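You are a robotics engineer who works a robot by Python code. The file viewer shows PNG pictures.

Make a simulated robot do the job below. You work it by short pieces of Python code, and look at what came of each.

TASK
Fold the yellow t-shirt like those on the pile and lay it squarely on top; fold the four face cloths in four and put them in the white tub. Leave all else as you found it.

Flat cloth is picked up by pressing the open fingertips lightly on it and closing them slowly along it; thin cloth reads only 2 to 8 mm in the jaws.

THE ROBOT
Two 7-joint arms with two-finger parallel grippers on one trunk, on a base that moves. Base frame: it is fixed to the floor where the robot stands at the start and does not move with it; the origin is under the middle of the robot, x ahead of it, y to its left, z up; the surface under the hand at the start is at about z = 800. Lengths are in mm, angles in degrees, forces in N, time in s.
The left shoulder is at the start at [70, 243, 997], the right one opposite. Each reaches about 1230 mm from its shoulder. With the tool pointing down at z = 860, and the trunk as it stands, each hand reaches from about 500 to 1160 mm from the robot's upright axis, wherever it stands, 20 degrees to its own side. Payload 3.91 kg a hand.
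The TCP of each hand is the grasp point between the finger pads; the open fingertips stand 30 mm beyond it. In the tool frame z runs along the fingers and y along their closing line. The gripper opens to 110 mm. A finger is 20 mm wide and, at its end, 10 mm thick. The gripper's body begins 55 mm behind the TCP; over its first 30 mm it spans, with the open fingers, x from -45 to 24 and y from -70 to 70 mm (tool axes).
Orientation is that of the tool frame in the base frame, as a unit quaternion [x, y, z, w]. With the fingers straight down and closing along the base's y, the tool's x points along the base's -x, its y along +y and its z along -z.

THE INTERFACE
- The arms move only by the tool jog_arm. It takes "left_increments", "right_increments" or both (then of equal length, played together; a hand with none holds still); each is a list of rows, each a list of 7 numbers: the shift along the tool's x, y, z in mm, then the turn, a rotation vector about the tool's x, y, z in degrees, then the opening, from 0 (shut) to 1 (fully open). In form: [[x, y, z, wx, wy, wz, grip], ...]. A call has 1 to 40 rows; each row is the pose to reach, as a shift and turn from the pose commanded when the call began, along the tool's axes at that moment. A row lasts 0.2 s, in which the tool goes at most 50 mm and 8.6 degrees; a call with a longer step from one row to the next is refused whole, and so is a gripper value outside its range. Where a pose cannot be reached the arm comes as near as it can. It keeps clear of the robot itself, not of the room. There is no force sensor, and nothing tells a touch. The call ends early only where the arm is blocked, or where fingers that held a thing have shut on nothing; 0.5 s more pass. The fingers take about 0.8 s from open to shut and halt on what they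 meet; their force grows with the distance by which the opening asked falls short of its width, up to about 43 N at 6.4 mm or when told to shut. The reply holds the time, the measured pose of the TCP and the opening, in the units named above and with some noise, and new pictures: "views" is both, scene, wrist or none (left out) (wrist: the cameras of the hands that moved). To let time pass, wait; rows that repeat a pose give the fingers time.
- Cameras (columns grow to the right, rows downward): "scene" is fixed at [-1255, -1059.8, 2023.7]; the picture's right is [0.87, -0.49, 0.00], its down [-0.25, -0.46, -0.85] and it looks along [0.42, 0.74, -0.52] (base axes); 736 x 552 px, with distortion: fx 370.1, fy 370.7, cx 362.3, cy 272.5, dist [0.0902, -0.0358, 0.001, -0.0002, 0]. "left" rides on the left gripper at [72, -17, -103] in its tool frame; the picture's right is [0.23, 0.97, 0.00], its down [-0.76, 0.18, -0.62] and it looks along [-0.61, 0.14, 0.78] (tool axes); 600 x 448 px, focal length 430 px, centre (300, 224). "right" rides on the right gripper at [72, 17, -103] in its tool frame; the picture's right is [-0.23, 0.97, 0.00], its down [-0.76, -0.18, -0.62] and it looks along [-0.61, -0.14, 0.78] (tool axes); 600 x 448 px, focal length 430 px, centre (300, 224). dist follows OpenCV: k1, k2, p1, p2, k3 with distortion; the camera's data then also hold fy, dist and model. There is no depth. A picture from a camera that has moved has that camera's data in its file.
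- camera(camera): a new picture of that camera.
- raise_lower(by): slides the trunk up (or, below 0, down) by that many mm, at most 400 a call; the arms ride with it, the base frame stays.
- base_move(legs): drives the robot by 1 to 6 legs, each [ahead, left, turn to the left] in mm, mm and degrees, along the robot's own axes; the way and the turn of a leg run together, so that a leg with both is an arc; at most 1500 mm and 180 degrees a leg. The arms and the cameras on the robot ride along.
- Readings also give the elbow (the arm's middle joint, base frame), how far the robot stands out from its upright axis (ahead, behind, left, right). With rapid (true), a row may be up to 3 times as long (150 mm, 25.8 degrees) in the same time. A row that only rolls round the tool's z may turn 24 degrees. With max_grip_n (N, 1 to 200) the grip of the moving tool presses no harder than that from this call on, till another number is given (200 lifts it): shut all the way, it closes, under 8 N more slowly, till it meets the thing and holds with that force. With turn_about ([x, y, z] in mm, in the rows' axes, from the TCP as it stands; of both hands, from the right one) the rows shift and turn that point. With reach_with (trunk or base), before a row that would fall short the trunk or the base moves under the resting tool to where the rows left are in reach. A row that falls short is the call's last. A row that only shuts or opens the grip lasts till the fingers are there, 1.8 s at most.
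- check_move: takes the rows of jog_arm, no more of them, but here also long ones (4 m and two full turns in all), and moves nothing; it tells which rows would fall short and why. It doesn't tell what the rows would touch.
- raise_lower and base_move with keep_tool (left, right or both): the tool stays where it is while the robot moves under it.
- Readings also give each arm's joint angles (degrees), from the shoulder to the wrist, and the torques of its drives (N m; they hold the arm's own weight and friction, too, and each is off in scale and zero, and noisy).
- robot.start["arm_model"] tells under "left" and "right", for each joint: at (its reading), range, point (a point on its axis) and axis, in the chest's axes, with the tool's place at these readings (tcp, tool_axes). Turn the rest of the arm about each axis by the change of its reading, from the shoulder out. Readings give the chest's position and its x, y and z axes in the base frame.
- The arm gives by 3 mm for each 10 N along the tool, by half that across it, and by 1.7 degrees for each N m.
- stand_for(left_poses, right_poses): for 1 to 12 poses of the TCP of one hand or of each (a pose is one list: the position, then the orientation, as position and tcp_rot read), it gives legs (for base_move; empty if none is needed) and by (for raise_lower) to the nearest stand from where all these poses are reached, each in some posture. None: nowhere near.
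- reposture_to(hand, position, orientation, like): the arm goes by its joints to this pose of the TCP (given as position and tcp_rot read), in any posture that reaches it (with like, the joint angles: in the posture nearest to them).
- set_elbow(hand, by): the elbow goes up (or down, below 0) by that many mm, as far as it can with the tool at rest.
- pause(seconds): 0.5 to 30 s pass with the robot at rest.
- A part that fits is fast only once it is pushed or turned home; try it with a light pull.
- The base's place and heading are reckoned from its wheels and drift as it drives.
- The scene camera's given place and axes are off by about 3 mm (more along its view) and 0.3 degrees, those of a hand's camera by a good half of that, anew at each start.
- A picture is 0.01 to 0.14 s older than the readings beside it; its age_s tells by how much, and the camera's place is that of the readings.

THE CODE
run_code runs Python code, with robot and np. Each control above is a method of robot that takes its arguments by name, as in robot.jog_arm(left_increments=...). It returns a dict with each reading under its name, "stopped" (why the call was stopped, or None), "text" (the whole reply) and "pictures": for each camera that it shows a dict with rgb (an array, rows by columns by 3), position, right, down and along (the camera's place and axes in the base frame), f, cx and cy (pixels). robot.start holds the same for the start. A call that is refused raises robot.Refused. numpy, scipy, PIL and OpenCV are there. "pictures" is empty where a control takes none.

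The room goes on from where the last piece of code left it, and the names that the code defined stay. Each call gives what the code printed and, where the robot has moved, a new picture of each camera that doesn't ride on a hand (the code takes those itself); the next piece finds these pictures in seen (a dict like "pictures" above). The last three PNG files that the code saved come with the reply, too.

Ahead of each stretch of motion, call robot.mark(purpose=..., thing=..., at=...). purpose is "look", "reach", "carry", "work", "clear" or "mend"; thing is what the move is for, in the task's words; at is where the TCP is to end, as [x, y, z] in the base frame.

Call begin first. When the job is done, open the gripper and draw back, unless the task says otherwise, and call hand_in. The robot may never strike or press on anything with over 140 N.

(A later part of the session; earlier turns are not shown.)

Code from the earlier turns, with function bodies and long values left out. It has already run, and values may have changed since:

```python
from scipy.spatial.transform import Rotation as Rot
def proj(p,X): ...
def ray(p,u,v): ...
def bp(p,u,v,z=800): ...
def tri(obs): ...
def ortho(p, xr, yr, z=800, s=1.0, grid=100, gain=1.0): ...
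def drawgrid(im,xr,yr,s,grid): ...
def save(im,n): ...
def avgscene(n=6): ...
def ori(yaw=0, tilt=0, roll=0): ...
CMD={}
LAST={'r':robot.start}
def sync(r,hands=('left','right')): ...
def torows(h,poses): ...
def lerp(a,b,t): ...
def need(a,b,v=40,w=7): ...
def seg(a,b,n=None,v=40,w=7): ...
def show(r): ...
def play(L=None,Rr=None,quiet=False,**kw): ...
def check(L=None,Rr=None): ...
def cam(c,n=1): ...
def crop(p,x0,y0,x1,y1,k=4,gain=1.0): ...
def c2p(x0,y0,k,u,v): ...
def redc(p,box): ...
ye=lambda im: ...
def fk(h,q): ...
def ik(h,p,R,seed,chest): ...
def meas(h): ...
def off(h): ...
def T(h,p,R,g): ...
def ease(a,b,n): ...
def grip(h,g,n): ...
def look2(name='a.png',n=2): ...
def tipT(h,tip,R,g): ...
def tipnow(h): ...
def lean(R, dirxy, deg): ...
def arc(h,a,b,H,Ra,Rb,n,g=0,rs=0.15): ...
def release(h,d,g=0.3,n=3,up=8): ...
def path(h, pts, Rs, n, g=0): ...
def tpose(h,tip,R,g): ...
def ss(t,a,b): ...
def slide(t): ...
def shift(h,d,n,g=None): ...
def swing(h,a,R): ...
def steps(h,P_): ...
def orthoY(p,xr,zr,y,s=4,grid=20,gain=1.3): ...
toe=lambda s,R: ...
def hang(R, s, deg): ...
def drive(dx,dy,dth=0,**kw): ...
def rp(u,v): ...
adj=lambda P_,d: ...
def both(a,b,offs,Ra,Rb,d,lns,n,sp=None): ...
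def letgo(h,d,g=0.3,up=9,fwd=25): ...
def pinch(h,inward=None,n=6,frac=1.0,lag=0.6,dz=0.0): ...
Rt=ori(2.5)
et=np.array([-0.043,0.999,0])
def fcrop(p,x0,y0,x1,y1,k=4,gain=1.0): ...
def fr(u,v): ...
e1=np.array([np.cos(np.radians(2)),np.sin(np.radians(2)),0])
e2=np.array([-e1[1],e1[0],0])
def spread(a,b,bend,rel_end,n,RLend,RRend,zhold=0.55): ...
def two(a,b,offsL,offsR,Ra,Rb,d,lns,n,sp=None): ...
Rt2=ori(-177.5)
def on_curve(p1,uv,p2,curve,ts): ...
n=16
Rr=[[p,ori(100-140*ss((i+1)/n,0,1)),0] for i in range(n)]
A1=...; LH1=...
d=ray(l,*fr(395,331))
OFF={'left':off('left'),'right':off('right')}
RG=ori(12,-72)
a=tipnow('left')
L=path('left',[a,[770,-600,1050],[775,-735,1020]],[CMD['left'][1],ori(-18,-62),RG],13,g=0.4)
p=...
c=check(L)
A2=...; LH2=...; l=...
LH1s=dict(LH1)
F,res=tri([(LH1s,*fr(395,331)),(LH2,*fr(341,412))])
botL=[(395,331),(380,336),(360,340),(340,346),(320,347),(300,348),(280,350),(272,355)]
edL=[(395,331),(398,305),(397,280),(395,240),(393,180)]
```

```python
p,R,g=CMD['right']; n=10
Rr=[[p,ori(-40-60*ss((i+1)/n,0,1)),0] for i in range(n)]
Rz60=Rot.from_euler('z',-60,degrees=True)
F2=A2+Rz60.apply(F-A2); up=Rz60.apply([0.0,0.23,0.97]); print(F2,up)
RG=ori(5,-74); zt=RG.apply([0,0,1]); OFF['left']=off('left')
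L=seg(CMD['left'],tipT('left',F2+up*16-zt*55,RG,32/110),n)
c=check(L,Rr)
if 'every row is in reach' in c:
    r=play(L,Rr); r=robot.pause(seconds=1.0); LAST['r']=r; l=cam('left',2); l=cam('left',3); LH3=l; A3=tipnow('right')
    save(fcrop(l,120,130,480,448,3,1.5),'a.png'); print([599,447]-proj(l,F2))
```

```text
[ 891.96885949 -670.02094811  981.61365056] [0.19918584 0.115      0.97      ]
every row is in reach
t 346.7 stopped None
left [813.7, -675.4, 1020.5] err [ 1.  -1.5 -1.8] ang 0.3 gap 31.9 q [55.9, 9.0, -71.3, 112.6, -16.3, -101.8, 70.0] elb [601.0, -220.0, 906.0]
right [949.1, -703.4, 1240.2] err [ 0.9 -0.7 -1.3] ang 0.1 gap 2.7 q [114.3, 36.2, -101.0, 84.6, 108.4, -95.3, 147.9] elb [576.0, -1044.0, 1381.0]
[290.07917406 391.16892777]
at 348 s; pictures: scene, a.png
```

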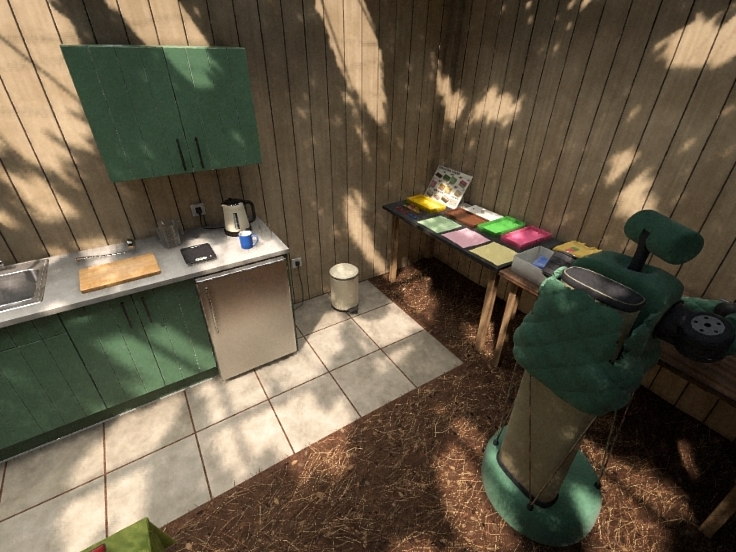

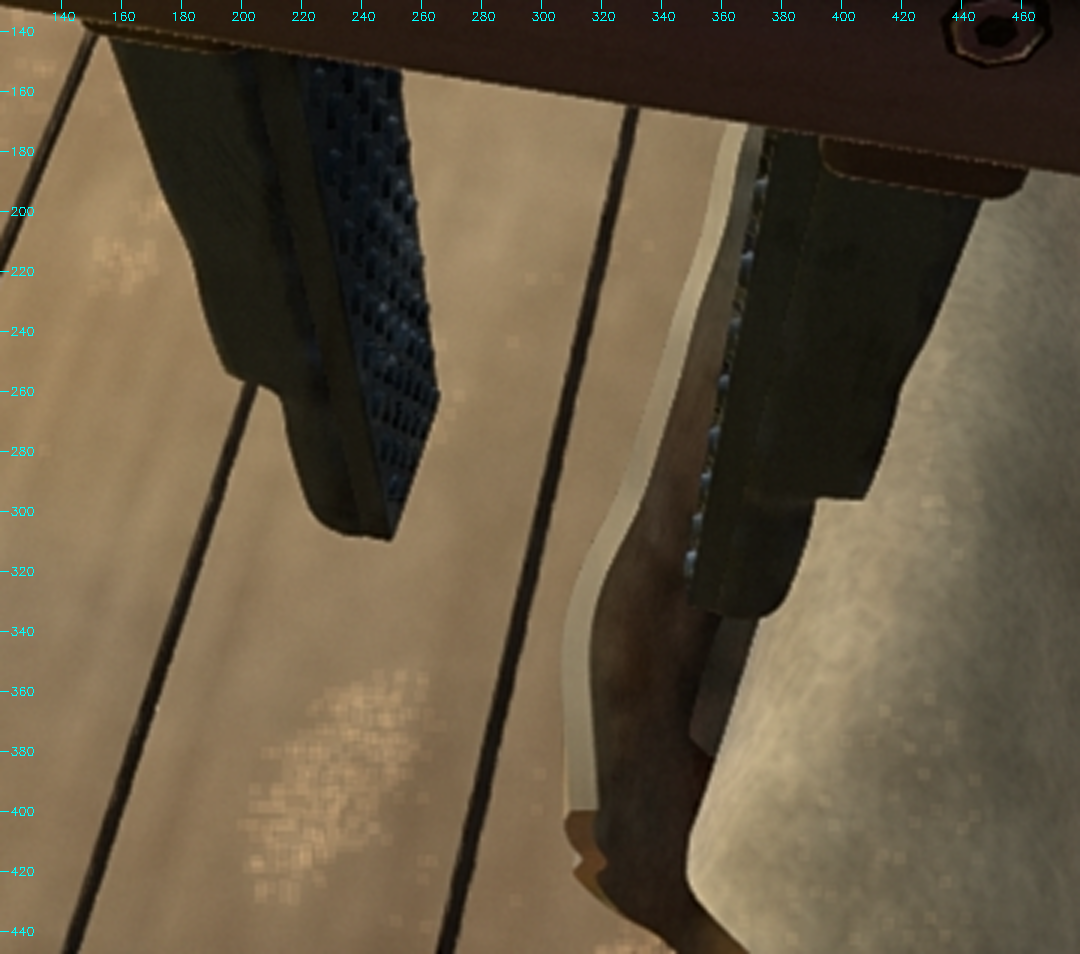

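```python
d=ray(l,*fr(313,400)); t=(F2-l['position'])@d; F3=l['position']+d*t; print(F3,np.linalg.norm(F3-A3))
OFF['left']=off('left'); yt=RG.apply([0,1,0]); print(yt)
gp=F3+up*16+zt*17+yt*7
L=path('left',[tipnow('left'),gp-zt*35,gp],[RG]*3,6,g=26/110)
r=play(L); l0=cam('left',3)
save(fcrop(l0,120,130,480,448,3,1.5),'a.png')
```

```text
[ 893.20207534 -680.31401191  980.31140289] 237.63623452783582
[-8.71557427e-02  9.96194698e-01  6.93889390e-18]
t 351.3 stopped None
left [883.0, -671.9, 999.7] err [ 0.7 -1.  -1.5] ang 0.3 gap 25.8 q [56.7, 9.5, -70.2, 104.8, -14.8, -93.9, 71.3] elb [605.0, -214.0, 914.0]
right [949.0, -703.9, 1240.0] err [ 0.8 -1.2 -1.5] ang 0.1 gap 2.7 q [114.2, 36.3, -101.0, 84.7, 108.4, -95.2, 147.9] elb [576.0, -1045.0, 1382.0]
at 351 s; pictures: scene, a.png
```

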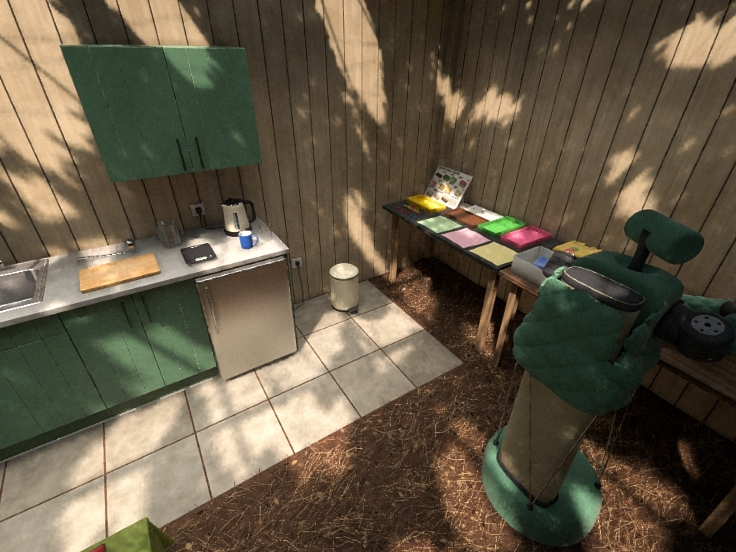

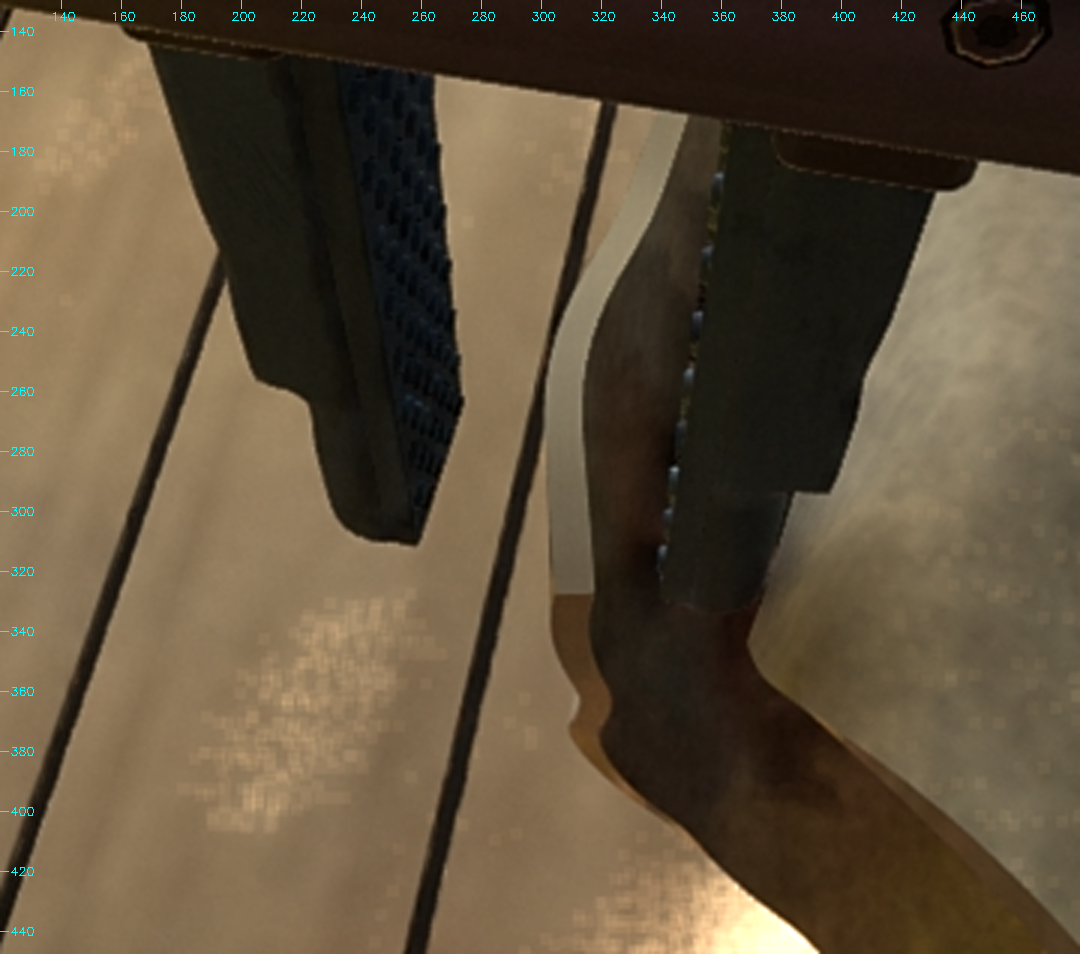

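```python
Rm=Rot.from_quat(LAST['r']['left_tcp_rot']); tp=tipnow('left')
Ft,res=tri([(LH3,*fr(313,400)),(l0,*fr(310,327))]); ft=Rm.inv().apply(Ft-tp); print(Ft,res,ft)
extra=float(np.clip(ft[2]+16,0,5)); print('extra',extra)
p,R,g=CMD['left']
L=seg(CMD['left'],[p-yt*4+zt*extra,R,0],4); L+=[[L[-1][0]+zt*0.6,R,0]]
r=play(L); l=cam('left',3)
save(fcrop(l,120,130,480,448,3,1.5),'a.png')
```

```text
[ 901.85011944 -678.89591563  980.20816344] [array([ 0.9, -0.1]), array([-1.2,  0.1])] [13.60979912 -8.65769335 -7.10853337]
extra 5.0
t 352.8 stopped None
left [889.3, -675.7, 998.1] err [ 1.3 -1.3 -1.6] ang 0.2 gap 2.7 q [56.7, 9.1, -70.2, 103.6, -15.0, -93.1, 71.4] elb [606.0, -218.0, 915.0]
right [949.0, -703.9, 1240.1] err [ 0.8 -1.2 -1.4] ang 0.1 gap 2.7 q [114.2, 36.2, -101.1, 84.7, 108.4, -95.2, 147.9] elb [576.0, -1045.0, 1382.0]
at 353 s; pictures: scene, a.png
```

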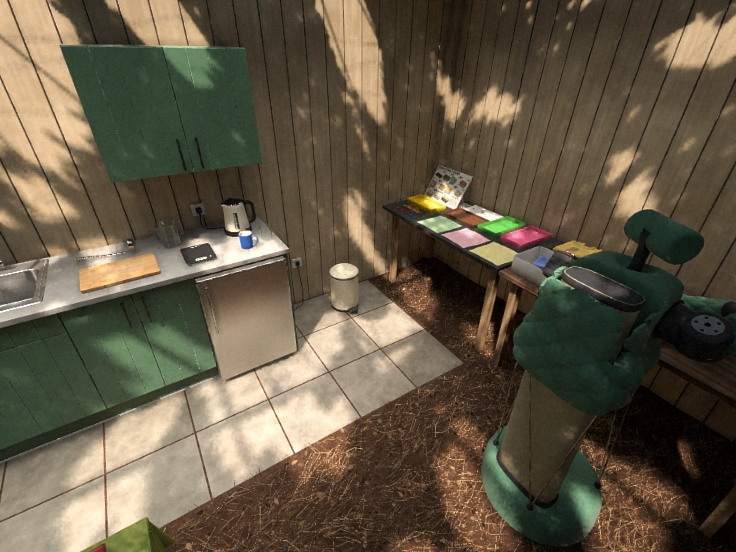

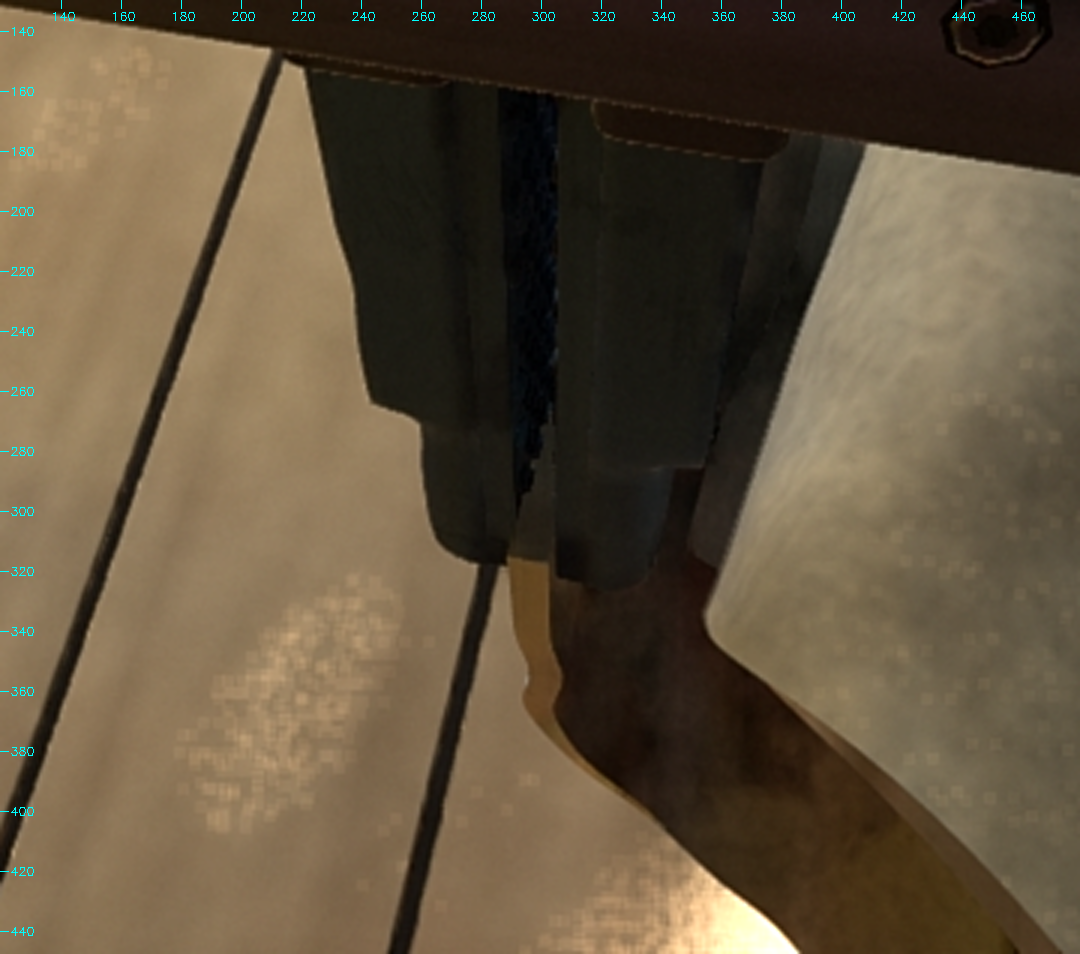

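```python
robot.mark(purpose='work',thing='beige face cloth, spread between both hands',at=[660,-470,1150])
OFF={'left':off('left'),'right':off('right')}
a=tipnow('left');b=tipnow('right'); print(np.linalg.norm(a-b))
RLp=ori(-88); RRq=ori(-88,40)
L,Rr=spread(a,b,np.array([670,-700,1120.]),e2*224,24,RLp,RRq)
print(steps('left',L),steps('right',Rr)); c=check(L,Rr)
# also test the fold's landing poses
c2=check(L[::3]+[L[-1],tipT('left',[830,-470,925],RLp,0),tipT('left',[686,-475,819],lean(RLp,e1,-35),0)],Rr[::3]+[Rr[-1],tipT('right',[838,-694,925],RRq,0),tipT('right',[690,-699,824],lean(ori(-88,36),e1,-25),0)])
```

```text
224.64306305663547
(np.float64(21.435162123800314), np.float64(5.8928998633347325)) (np.float64(17.729952336306184), np.float64(2.168365219816379))
every row is in reach
every row is in reach
at 353 s; pictures: scene
```

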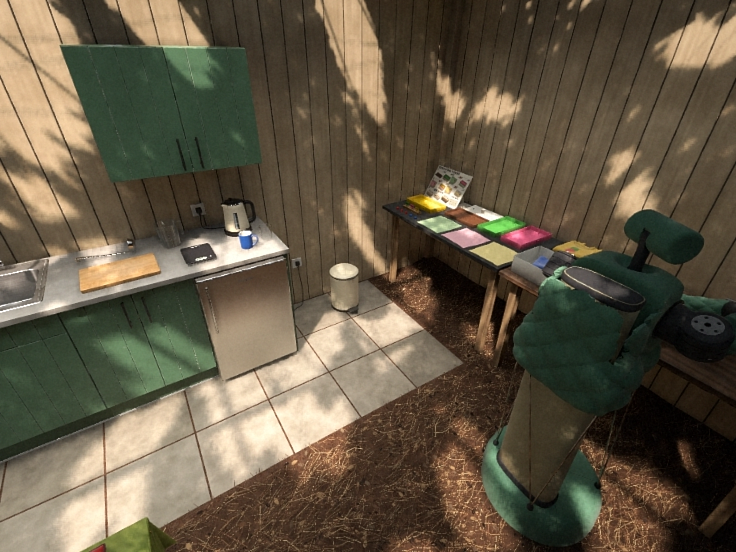

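```python
n=len(L)
for i in range(n):
    tl_=L[i][0]+L[i][1].apply([0,0,30]); tr_=Rr[i][0]+Rr[i][1].apply([0,0,30]); u=(tl_-tr_)/np.linalg.norm(tl_-tr_)
    L[i][0]=L[i][0]-u*10*np.sin(np.pi*(i+1)/n)
r=play(L,Rr); l,rr=look2(n=3)
S3=avgscene(); save(crop(S3,640,210,736,350,7,1.5),'b.png'); print(tipnow('left'),tipnow('right'))
```

```text
t 358.9 stopped None
left [661.3, -476.7, 1149.7] err [ 0.4 -1.8 -1.9] ang 0.1 gap 2.5 q [94.2, 35.3, -76.9, 123.5, 101.0, -101.0, 1.1] elb [607.0, 14.0, 1243.0]
right [670.7, -719.0, 1142.6] err [ 0.9 -0.9 -1.8] ang 0.1 gap 2.7 q [102.2, 69.1, -92.0, 127.8, 121.9, -61.3, 142.3] elb [380.0, -1248.0, 1247.0]
[ 661.34170054 -476.65685944 1119.70006   ] [ 670.03229254 -699.70853849 1119.63494656]
at 360 s; pictures: scene, a.png, b.png
```

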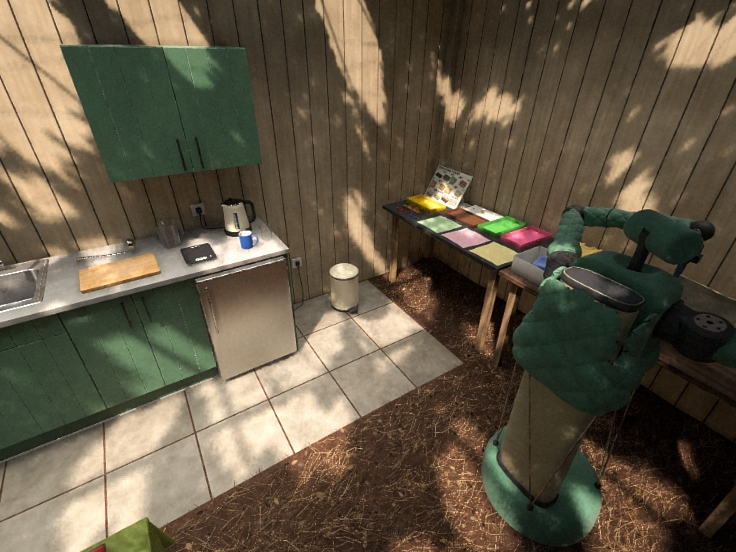

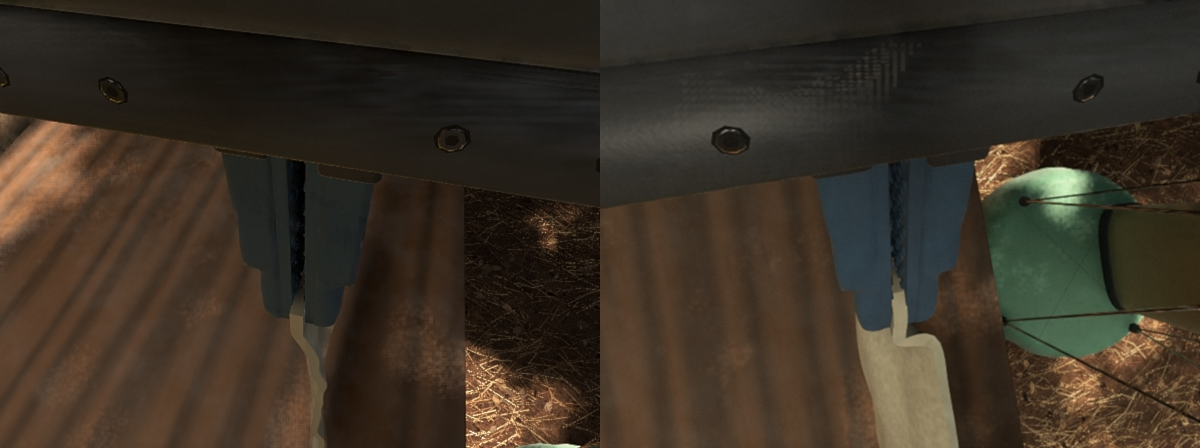

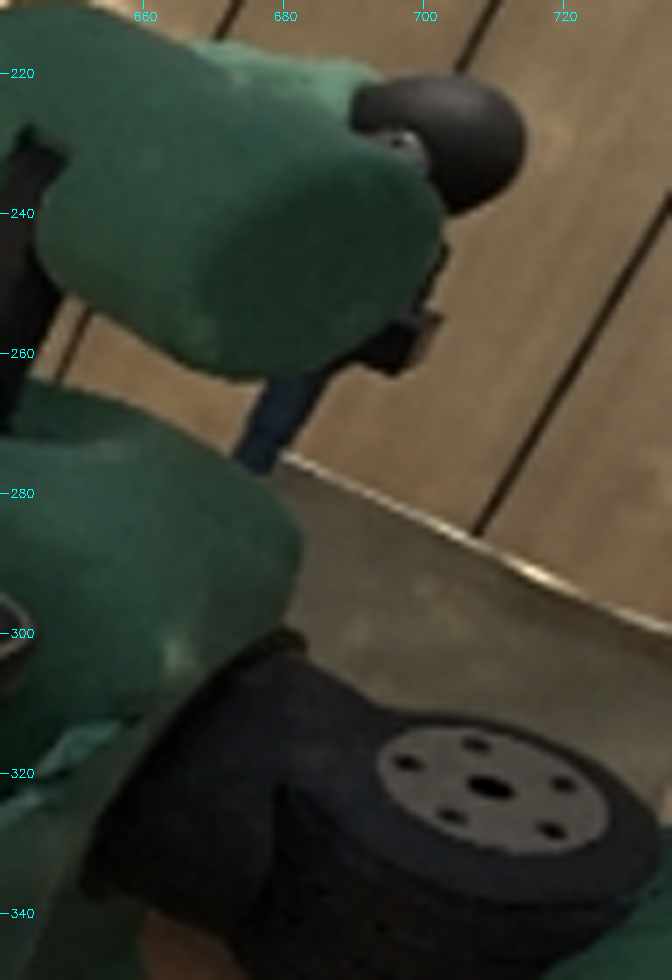

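```python
import inspect
print(CMD)
print(tipnow('left'),tipnow('right'))
print(e1,e2,et)
```

```text
{'left': [array([ 660.87512624, -474.87612741, 1151.60445496]), Rotation.from_matrix(array([[-3.48994967e-02,  9.99390827e-01, -5.26544147e-17],
                            [ 9.99390827e-01,  3.48994967e-02,  2.05186940e-16],
                            [ 2.06899558e-16, -4.54614181e-17, -1.00000000e+00]])), 0], 'right': [array([ 669.83958725, -718.0536601 , 1144.37251515]), Rotation.from_matrix(array([[-0.02673457,  0.99939083, -0.02243296],
                            [ 0.76557779,  0.0348995 ,  0.64239604],
                            [ 0.64278761,  0.        , -0.76604444]])), 0]}
[ 661.34170054 -476.65685944 1119.70006   ] [ 670.03229254 -699.70853849 1119.63494656]
[0.99939083 0.0348995  0.        ] [-0.0348995   0.99939083  0.        ] [-0.043  0.999  0.   ]
at 360 s; pictures: none, as the robot has not moved
```

```python
OFF={'left':off('left'),'right':off('right')}
print(OFF)
a,b=tipnow('left'),tipnow('right')
offs=[(0,1120),(8,1062),(55,1028),(120,972),(168,925),(160,905),(140,892)]
offsR=[(o[0]-(9 if i>0 else 0)*min(1,i/2)+ 0,o[1]) for i,o in enumerate(offs)]
L,Rr=two(a,b,offs,offs,RLp,RRq,e1,[0,0,5,8,3,-3,-8],20,sp=[0,1,2,2,2,2,2])
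print(steps('left',L),steps('right',Rr))
c=check(L,Rr)
l,rr=look2('a.png',2)
s=avgscene(3) if 'n' in inspect.signature(avgscene).parameters else avgscene()
```

```text
{'left': array([ 0.42487376, -1.82387259, -1.90445496]), 'right': array([ 0.86041275, -0.9463399 , -1.77251515])}
(np.float64(18.311238414716083), np.float64(4.009346758933755)) (np.float64(18.075297134017518), np.float64(4.009346758933762))
every row is in reach
at 362 s; pictures: scene, a.png
```

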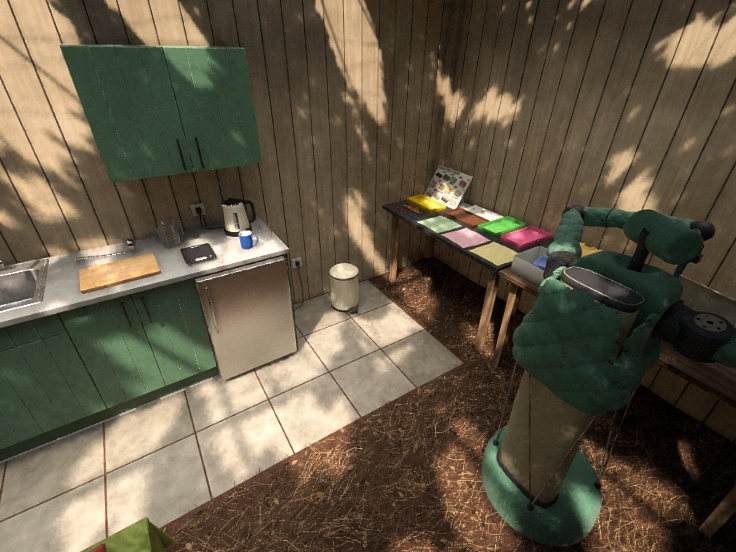

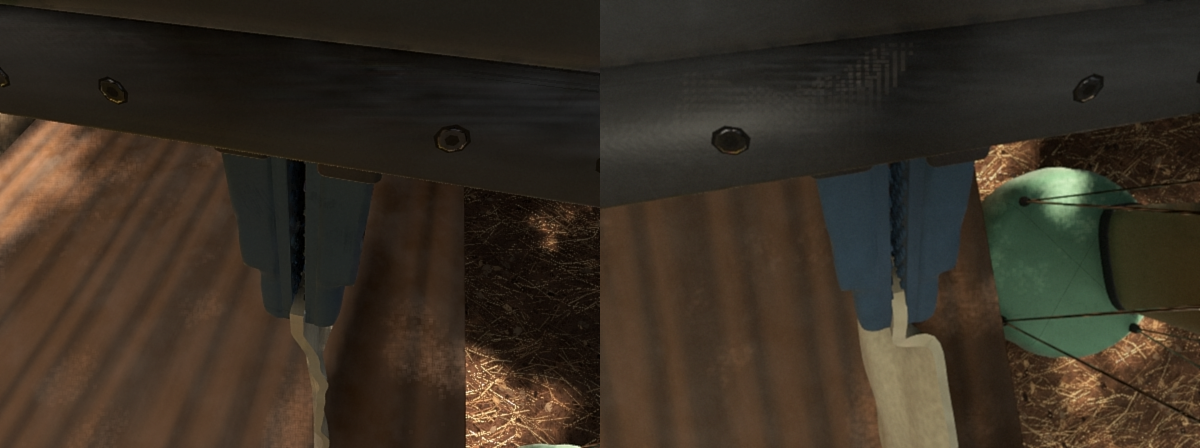

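```python
offs=[(0,1120),(8,1062),(55,1028),(120,972),(168,925),(160,905),(140,892),(100,876),(66,864)]
L,Rr=two(a,b,offs,offs,RLp,RRq,e1,[0,0,5,8,3,-3,-8,-8,-8],24,sp=[0,1,2,2,2,2,2,2,2])
print(steps('left',L),steps('right',Rr))
c=check(L,Rr)
if 'every row is in reach' in c['text']:
    robot.mark(purpose='work',thing='beige face cloth, first fold',at=[round(float(v)) for v in L[-1][0]])
    play(L,Rr)
    l,rr=look2('a.png',2)
    print(tipnow('left'),tipnow('right'))
    save(np.hstack([ortho(l,(580,900),(-780,-400),804,1.6,50,1.5),ortho(rr,(580,900),(-780,-400),804,1.6,50,1.5)]),'b.png')
```

```text
(np.float64(18.90736243656993), np.float64(4.265377790889892)) (np.float64(18.748772004950013), np.float64(4.265377790889904))
every row is in reach
t 366.9 stopped None
left [723.0, -472.0, 893.6] err [ 0.4 -1.3 -2. ] ang 0.3 gap 2.5 q [79.0, 36.2, -90.8, 120.0, 70.4, -87.4, -4.2] elb [596.0, 20.0, 1111.0]
right [733.3, -719.1, 886.6] err [ 0.6 -1.3 -1.9] ang 0.3 gap 2.7 q [84.2, 64.6, -102.5, 120.0, 103.4, -40.7, 128.9] elb [420.0, -1229.0, 1165.0]
[ 727.06093959 -471.84915053  863.87650737] [ 735.70504771 -699.67930885  863.86121153]
at 367 s; pictures: scene, a.png, b.png
```

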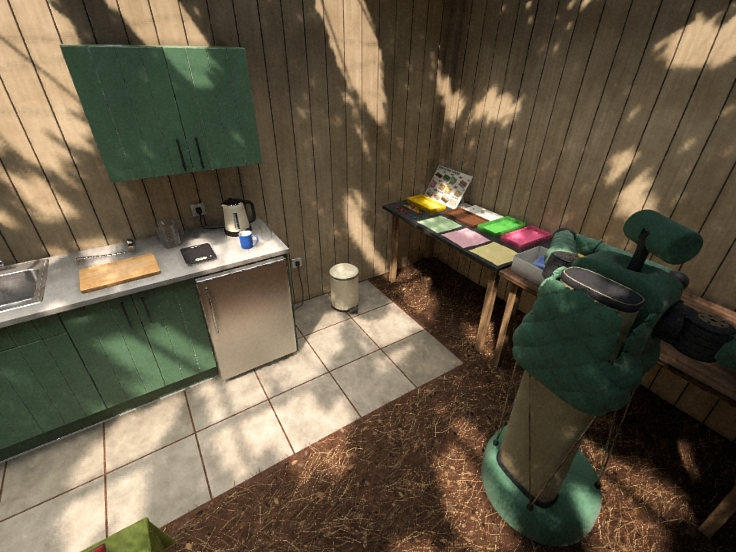

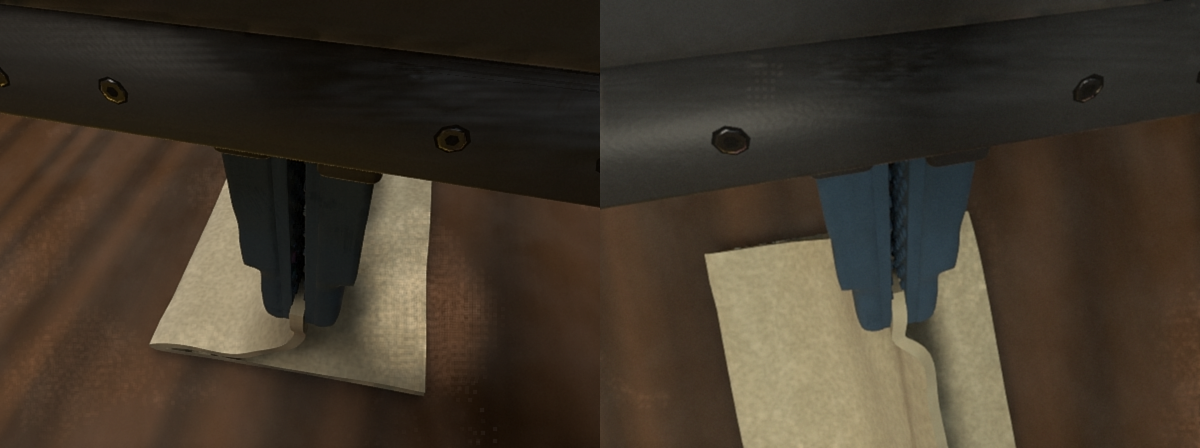

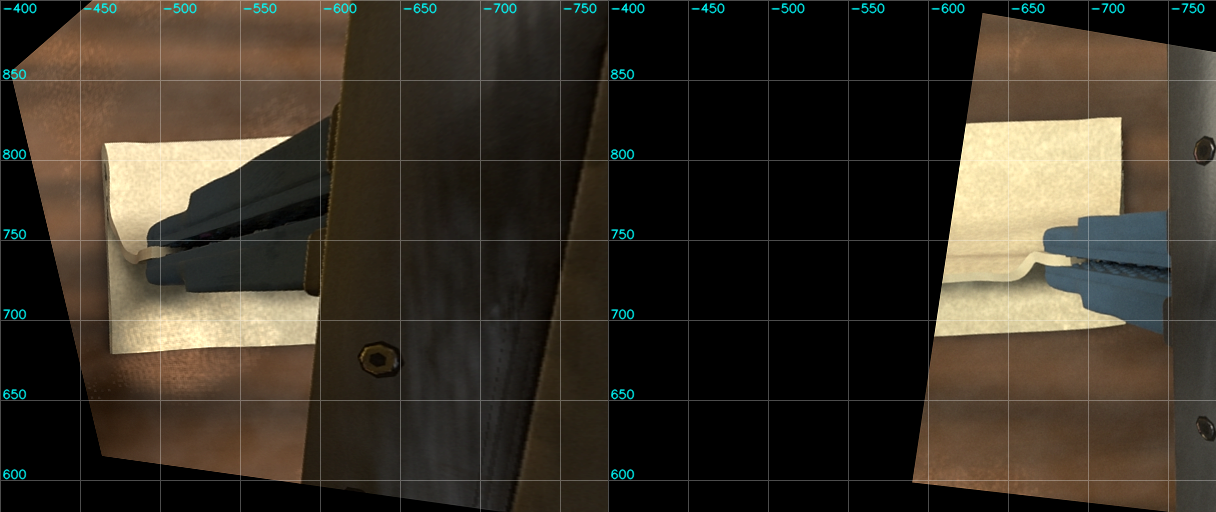

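```python
OFF={'left':off('left'),'right':off('right')}
a,b=tipnow('left'),tipnow('right')
tl=np.array([696,-473,819.]); tr=np.array([711.5,-701,824.])
RLe=lean(RLp,e1,-35); RRe=lean(ori(-88,36),e1,-25)
L=path('left',[a,(a+tl)/2+[-2,0,2],tl],[CMD['left'][1],lean(RLp,e1,-22),RLe],7)
Rr=path('right',[b,(b+tr)/2+[-2,0,2],tr],[CMD['right'][1],lean(ori(-88,38),e1,-17),RRe],7)
print(steps('left',L),steps('right',Rr))
c=check(L,Rr)
if 'every row is in reach' in c['text']:
    robot.mark(purpose='work',thing='beige face cloth, edge laid on edge',at=[round(float(v)) for v in L[-1][0]])
    play(L,Rr)
    l,rr=look2('a.png',2)
    print(tipnow('left'),tipnow('right'))
    save(np.hstack([ortho(l,(580,900),(-780,-400),804,1.6,50,1.5),ortho(rr,(580,900),(-780,-400),804,1.6,50,1.5)]),'b.png')
```

```text
(np.float64(9.85061020189188), np.float64(4.074783832394147)) (np.float64(7.6731930378771835), np.float64(2.710957573813678))
every row is in reach
t 368.8 stopped None
left [679.0, -473.8, 843.7] err [ 0.6 -1.5 -1.9] ang 0.2 gap 2.5 q [74.6, 36.1, -100.5, 131.0, 32.8, -89.8, 10.6] elb [586.0, 20.0, 1072.0]
right [702.3, -718.8, 846.4] err [ 1.1 -1.1 -1.5] ang 0.5 gap 2.7 q [80.8, 67.3, -106.4, 127.3, 68.5, -29.6, 145.2] elb [394.0, -1241.0, 1151.0]
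[ 696.1535367  -473.20914423  819.09497881] [ 711.78397584 -700.63856475  824.48615798]
at 369 s; pictures: scene, a.png, b.png
```

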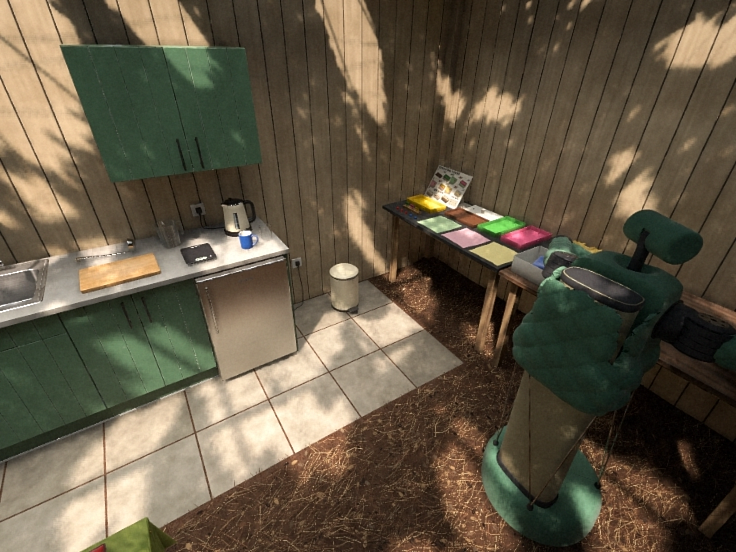

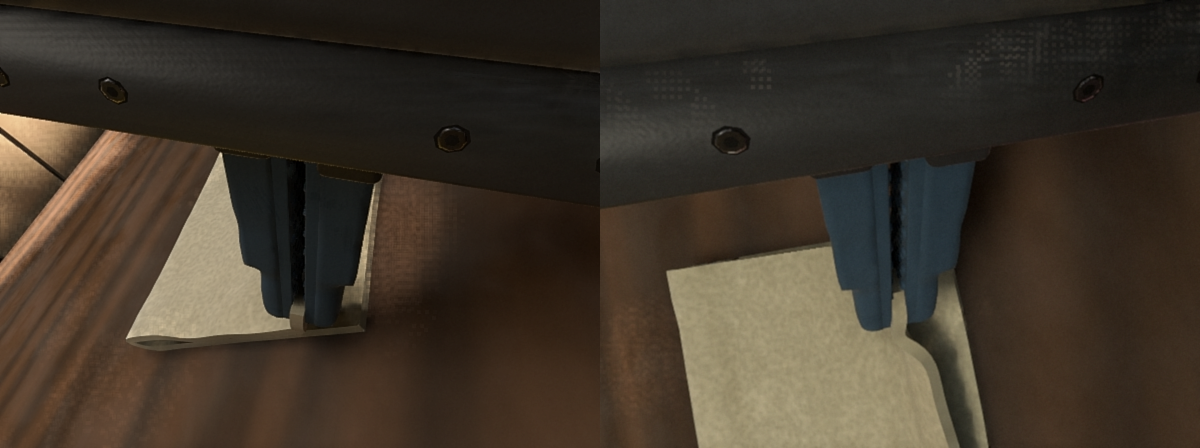

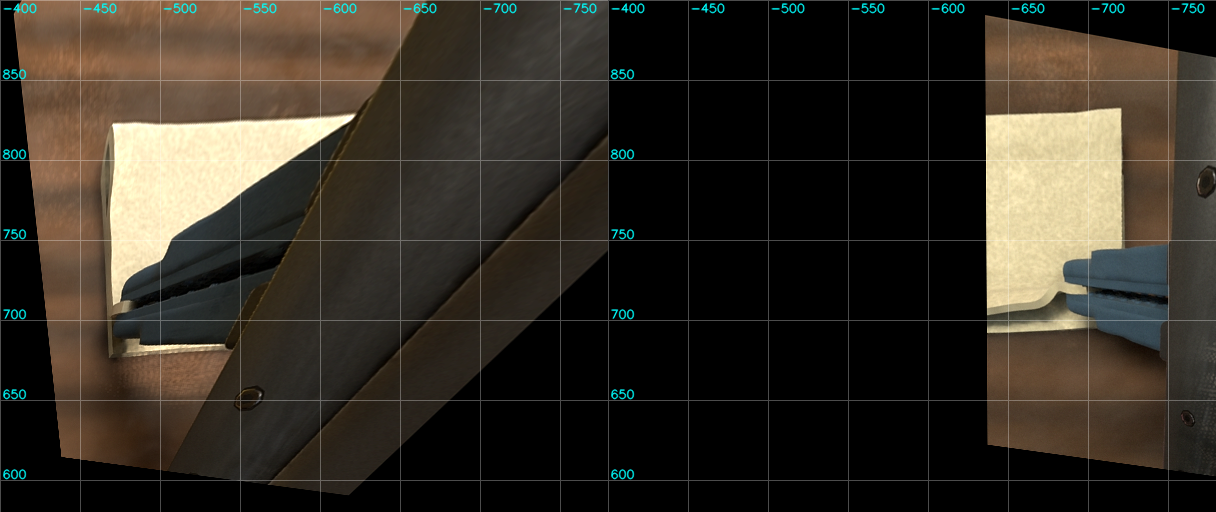

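```python
L=letgo('left',-e1); Rr=letgo('right',-e1)
print(len(L),len(Rr),L[-1][0],Rr[-1][0])
pl=T('left',[690,-597,1020],ori(3),0.52)
midl=[L[-1][0]+[0,-10,60],lerp(L[-1],pl,0.2)[1],0.35]
L2=seg(L[-1],midl,3)+ease(midl,pl,16)
pr=T('right',[620,-900,1060],ori(-50,15),1.0)
midr=[Rr[-1][0]+[-5,-45,60],lerp(Rr[-1],pr,0.2)[1],0.4]
R2=seg(Rr[-1],midr,3)+ease(midr,pr,10)
LL=L+L2; RR=Rr+R2
print(steps('left',LL),steps('right',RR))
c=check(LL,RR)
```

```text
5 5 [ 660.82046856 -472.89227189  875.74924628] [ 684.40954776 -718.30972233  876.7303121 ]
(np.float64(20.275875100994174), np.float64(7.535712262851898)) (np.float64(30.342018868602977), np.float64(5.757337304461626))
every row is in reach
at 369 s; pictures: scene
```

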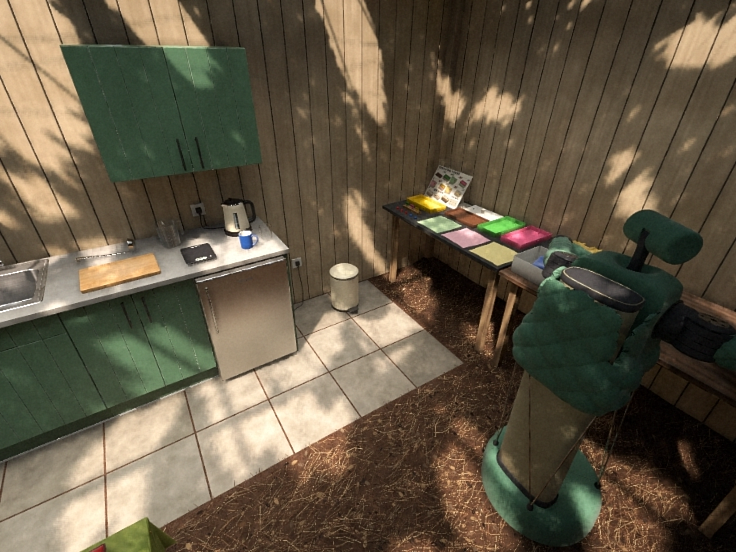

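```python
robot.mark(purpose='clear',thing='beige face cloth',at=[690,-597,1020])
play(LL,RR)
l=cam('left',3)
save(l['rgb'][::-1,::-1].copy(),'a.png')
save(ortho(l,(600,900),(-780,-420),807,2.4,50,1.4),'b.png')
```

```text
t 374.0 stopped None
left [690.6, -597.5, 1020.3] err [ 1.  -1.8 -1.7] ang 0.3 gap 57.4 q [82.6, 22.0, -80.4, 115.2, 86.0, -99.1, 94.8] elb [659.0, -100.0, 1140.0]
right [620.0, -900.3, 1060.1] err [ 0.6 -1.6 -1.8] ang 0.3 gap 109.6 q [103.5, 80.2, -98.3, 128.3, 109.5, -90.0, 98.8] elb [284.0, -1284.0, 1225.0]
at 374 s; pictures: scene, a.png, b.png
```

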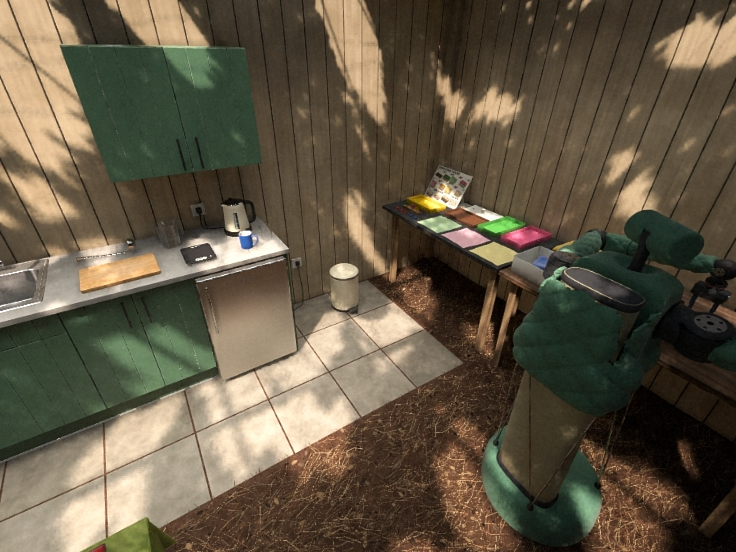

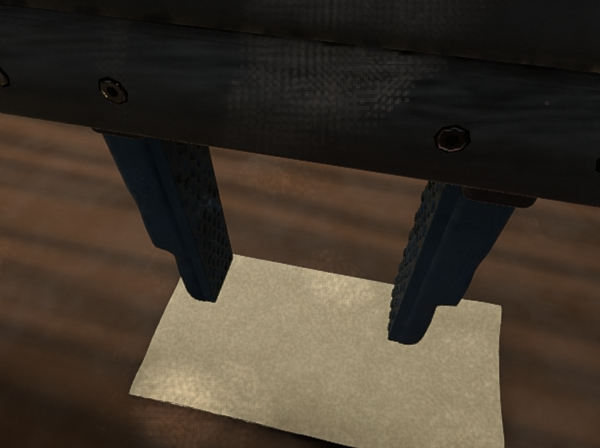

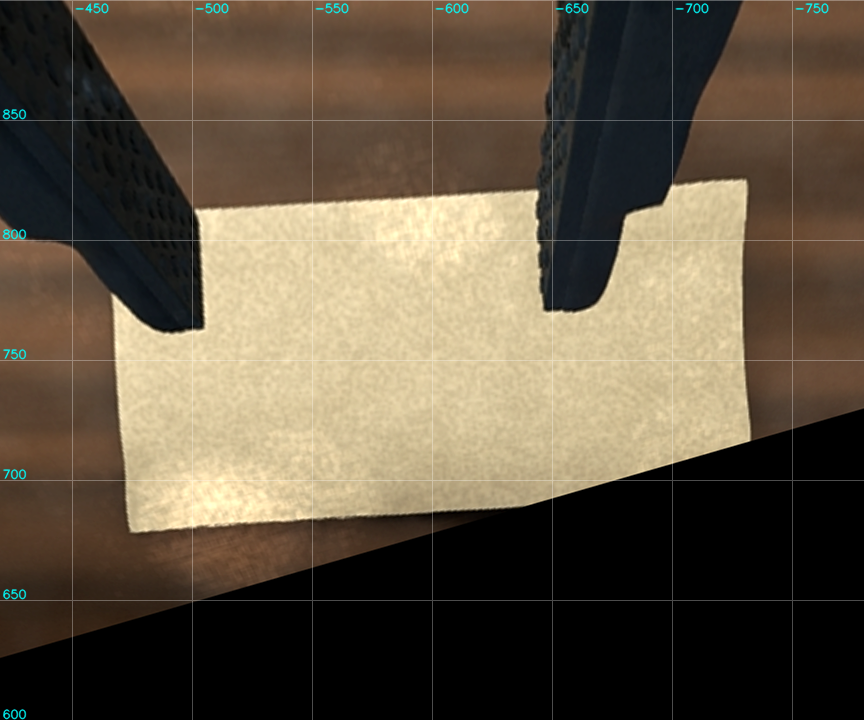

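```python
for k,v in list(globals().items()):
    if k.startswith('_') or callable(v) or inspect.ismodule(v): continue
    if isinstance(v,(list,tuple)) and len(v)>2 and len(v)<14:
        s_=repr(v)
        if 'Rotation' not in s_ and len(s_)<900: print(k,s_)
        else: print(k,'list',len(v))
    elif isinstance(v,np.ndarray) and v.size<40: print(k,np.round(v,1).tolist())
    elif isinstance(v,(list,tuple)): print(k,'list',len(v))
print(robot.start['arm_model']['left'])
```

```text
tl [696.0, -473.0, 819.0]
tr [711.5, -701.0, 824.0]
L list 5
Rr list 5
a [727.1, -471.8, 863.9]
b [735.7, -699.7, 863.9]
u [-0.0, 1.0, 0.0]
sl [101.0, 24.0, -90.0, 78.0, 98.0, -96.0, 54.0]
sr [110.0, 40.0, -100.0, 90.0, 100.0, -90.0, 40.0]
ch [100, -300, 1200]
p [882.3, -670.9, 1001.2]
q [286.0, 323.7]
el [0.0, 1.0]
L2 list 19
R2 list 13
gl list 2
gr list 2
ew [1.0, 0.0]
P_ list 13
AL list 15
AR list 15
AR2 list 15
RR list 18
ys [-565, -490, -390, -290, -235]
zs [895, 943, 958, 935, 893]
ln [0, 0, 0, 6, 11, 12, 12]
P0 [840.5, -373.0]
P1 [706, -340]
SL list 24
ex [1.0, 0.0, 0.0]
ey [-0.0, 1.0, 0.0]
L2_ list 7
R2_ list 7
offs [(0, 1120), (8, 1062), (55, 1028), (120, 972), (168, 925), (160, 905), (140, 892), (100, 876), (66, 864)]
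m [858.8, 168.0, 1159.0]
ep [1.0, 0.0, 0.0]
mid [array([ 858.75      ,  168.        , 1158.97228742]), [868, 152, 1110], [876, 150.5, 1072], [935, 153.5, 1040], [998, 156.5, 985], [1046, 159, 922], [1069, 160, 874]]
e1 [1.0, 0.0, 0.0]
e2 [-0.0, 1.0, 0.0]
et [-0.0, 1.0, 0.0]
nA [0.9, 0.5, 0.0]
A [948.6, -699.0, 1201.0]
d [1.0, 0.1, -0.0]
X [904.2, -768.5, 971.9]
uv list 2
B [866.0, -724.5, 1001.0]
up [0.2, 0.1, 1.0]
f0 [1.0, 0.0, -0.3]
s0 [-0.0, 1.0, -0.0]
dd [0.7, 0.6, -0.3]
pre [815.5, -716.0, 1037.1]
Bt [865.6, -723.3, 1001.7]
res list 2
Dt [885.5, -738.5, 991.8]
best list 90
zt [1.0, 0.1, -0.3]
gp [912.1, -670.1, 991.1]
tp [911.7, -669.3, 991.3]
oL [(0, 1130), (8, 1062), (55, 1028), (120, 972), (168, 925), (160, 905), (140, 892)]
oR [(0, 1110), (8, 1042), (55, 1008), (120, 952), (168, 905), (162, 887), (148, 876)]
E [914.7, -947.5, 849.0]
edgeL [(428, 389.5), (410, 386), (395, 383), (382, 380), (374, 374), (370, 362), (365, 345)]
nearR [(203, 357), (215, 365), (230, 373), (240, 379), (245, 385)]
nearL [(428, 390), (430, 396), (432, 403), (431, 409), (426, 414), (415, 418)]
zE [0.1, -0.6, -0.8]
Eg [930.0, -945.3, 846.0]
E2 [915.8, -942.9, 845.9]
Eg2 [931.2, -941.9, 843.8]
A1 [949.7, -703.5, 1209.9]
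A2 [949.3, -705.8, 1209.7]
F [889.6, -737.6, 981.6]
botL [(395, 331), (380, 336), (360, 340), (340, 346), (320, 347), (300, 348), (280, 350), (272, 355)]
edL [(395, 331), (398, 305), (397, 280), (395, 240), (393, 180)]
F2 [892.0, -670.0, 981.6]
A3 [949.1, -703.7, 1210.1]
F3 [893.2, -680.3, 980.3]
yt [-0.1, 1.0, 0.0]
Ft [901.9, -678.9, 980.2]
ft [13.6, -8.7, -7.1]
tl_ [660.9, -474.9, 1121.6]
tr_ [669.2, -698.8, 1121.4]
offsR [(0.0, 1120), (3.5, 1062), (46, 1028), (111, 972), (159, 925), (151, 905), (131, 892)]
pl list 3
midl list 3
pr list 3
midr list 3
LL list 24
{'at': [101.1, 24.61, -89.73, 78.06, 98.54, -96.5, 53.97], 'range': [[-66.0, 170.0], [-23.0, 147.0], [-147.0, 147.0], [2.0, 144.0], [-164.0, 164.0], [-115.0, 115.0], [-172.0, 172.0]], 'point': [[60.9, 158.8, 0.8], [60.9, 245.4, 0.6], [205.4, 313.0, 30.1], [557.6, 437.1, 102.4], [679.9, 331.0, 128.6], [877.5, 58.4, 171.6], [878.5, 58.2, 116.6]], 'axis': [[0.0, -1.0, 0.0029], [-0.2015, 0.0029, 0.9795], [-0.8905, -0.4169, -0.182], [0.2034, -0.0071, -0.9791], [-0.5823, 0.803, -0.1269], [-0.8086, -0.5882, -0.0121], [-0.0179, 0.004, 0.9998]], 'slides': [False, False, False, False, False, False, False], 'tcp': [880.9, 57.6, -18.3], 'tool_axes': [[-0.9998, -0.0001, -0.0179], [0.0, 1.0, -0.004], [0.0179, -0.004, -0.9998]]}
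at 374 s; pictures: none, as the robot has not moved
```

```python
OFF={'left':off('left'),'right':off('right')}
R2p=ori(3.3)
px,py=749.5,-611
Ld=ease(CMD['left'],T('left',[px,py,833.5],R2p,0.52),8)
print(steps('left',Ld))
def carry():
    pts=[[px,py,803],[px,py,900],[px-4,py+10,975],[px-20,py+90,1050],[700,-300,1082],[680,-50,1085],[676,130,1080],[675,190,1060],[675,197,1030]]
    yw=[3.3,3.3,3.3,-15,-75,-140,-172,-177.5,-177.5]
    return pts,[ori(y) for y in yw]
pts,Rs=carry()
sv=list(CMD['left'])
Lc=path('left',pts,Rs,40)
print(max(np.linalg.norm(Lc[i+1][0]-Lc[i][0]) for i in range(39)),max(np.degrees((Lc[i+1][1].inv()*Lc[i][1]).magnitude()) for i in range(39)))
lp=[[675,197,1030],[675.3,190,992],[676.5,162,968],[678,125,942],[679,95,910],[680,80,890]]
Ll=path('left',lp,[lean(Rt2,-et,x) for x in [0,0,3,8,12,12]],12)
c=check(Ld[-1:]+Lc[::2]+Ll,None)
```

```text
(np.float64(38.302197741642), np.float64(0.058527096604837195))
29.323566059360058 6.884688471400282
left hand would fall short: row 21, 27, 28, 29, 30, 31, 32, 33 (row 21: joint 7 at its end (1 is at the shoulder); short by 2.0 mm and 23.0 degrees; another posture of the arm reaches the last pose; with reach_with the robot looks for a place from which the rows are in reach)
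at 374 s; pictures: scene
```

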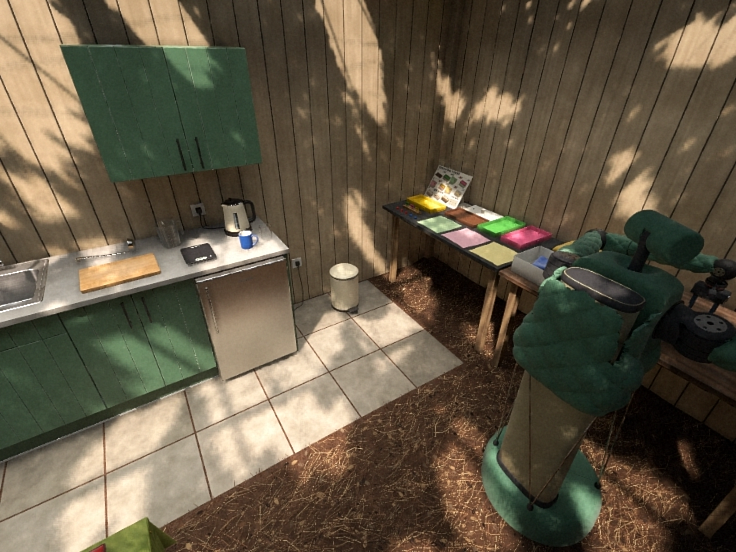

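```python
px,py=748.5,-591
Ld=ease(CMD['left'],T('left',[px,py,833.5],R2p,0.52),8)
pts=[[px,py,803],[px,py,900],[px-4,py+10,975],[px-20,py+90,1050],[700,-300,1082],[680,-50,1085],[674,130,1080],[672,190,1060],[672,197,1030]]
Rs=[R2p]*4+[Rt]*5
Lc=path('left',pts,Rs,30)
Ll=path('left',lp,[lean(Rt,-et,x) for x in [0,0,3,8,12,12]],12)
c=check(Ld[-1:]+Lc[::2]+Ll,None)
if 'every row is in reach' in c['text']:
    robot.mark(purpose='reach',thing='beige face cloth, middle of the strip',at=[px,py,833.5])
    play(Ld)
    r=play(pinch('left',None,n=6,lag=0,dz=-0.5))
    l=cam('left',2); save(l['rgb'][::-1,::-1].copy(),'a.png')
```

```text
every row is in reach
t 375.9 stopped None
left [747.5, -591.1, 836.3] err [-0.  -1.9  1.1] ang 0.3 gap 57.4 q [73.1, 22.3, -89.0, 105.3, 73.0, -88.8, 85.6] elb [640.1, -98.0, 1052.0]
right [619.3, -900.1, 1060.5] err [-0.1 -1.4 -1.4] ang 0.3 gap 109.6 q [103.4, 80.1, -98.3, 128.2, 109.4, -89.9, 98.8] elb [284.0, -1284.0, 1225.0]
t 377.6 stopped None
left [748.8, -590.9, 837.0] err [ 1.3 -1.7  2.3] ang 0.4 gap 8.6 q [73.1, 22.4, -88.8, 105.4, 72.9, -88.6, 85.8] elb [639.0, -97.0, 1052.0]
right [620.0, -900.1, 1060.2] err [ 0.6 -1.4 -1.7] ang 0.3 gap 109.6 q [103.4, 80.1, -98.3, 128.2, 109.4, -89.9, 98.8] elb [285.0, -1284.0, 1225.0]
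at 378 s; pictures: scene, a.png
```

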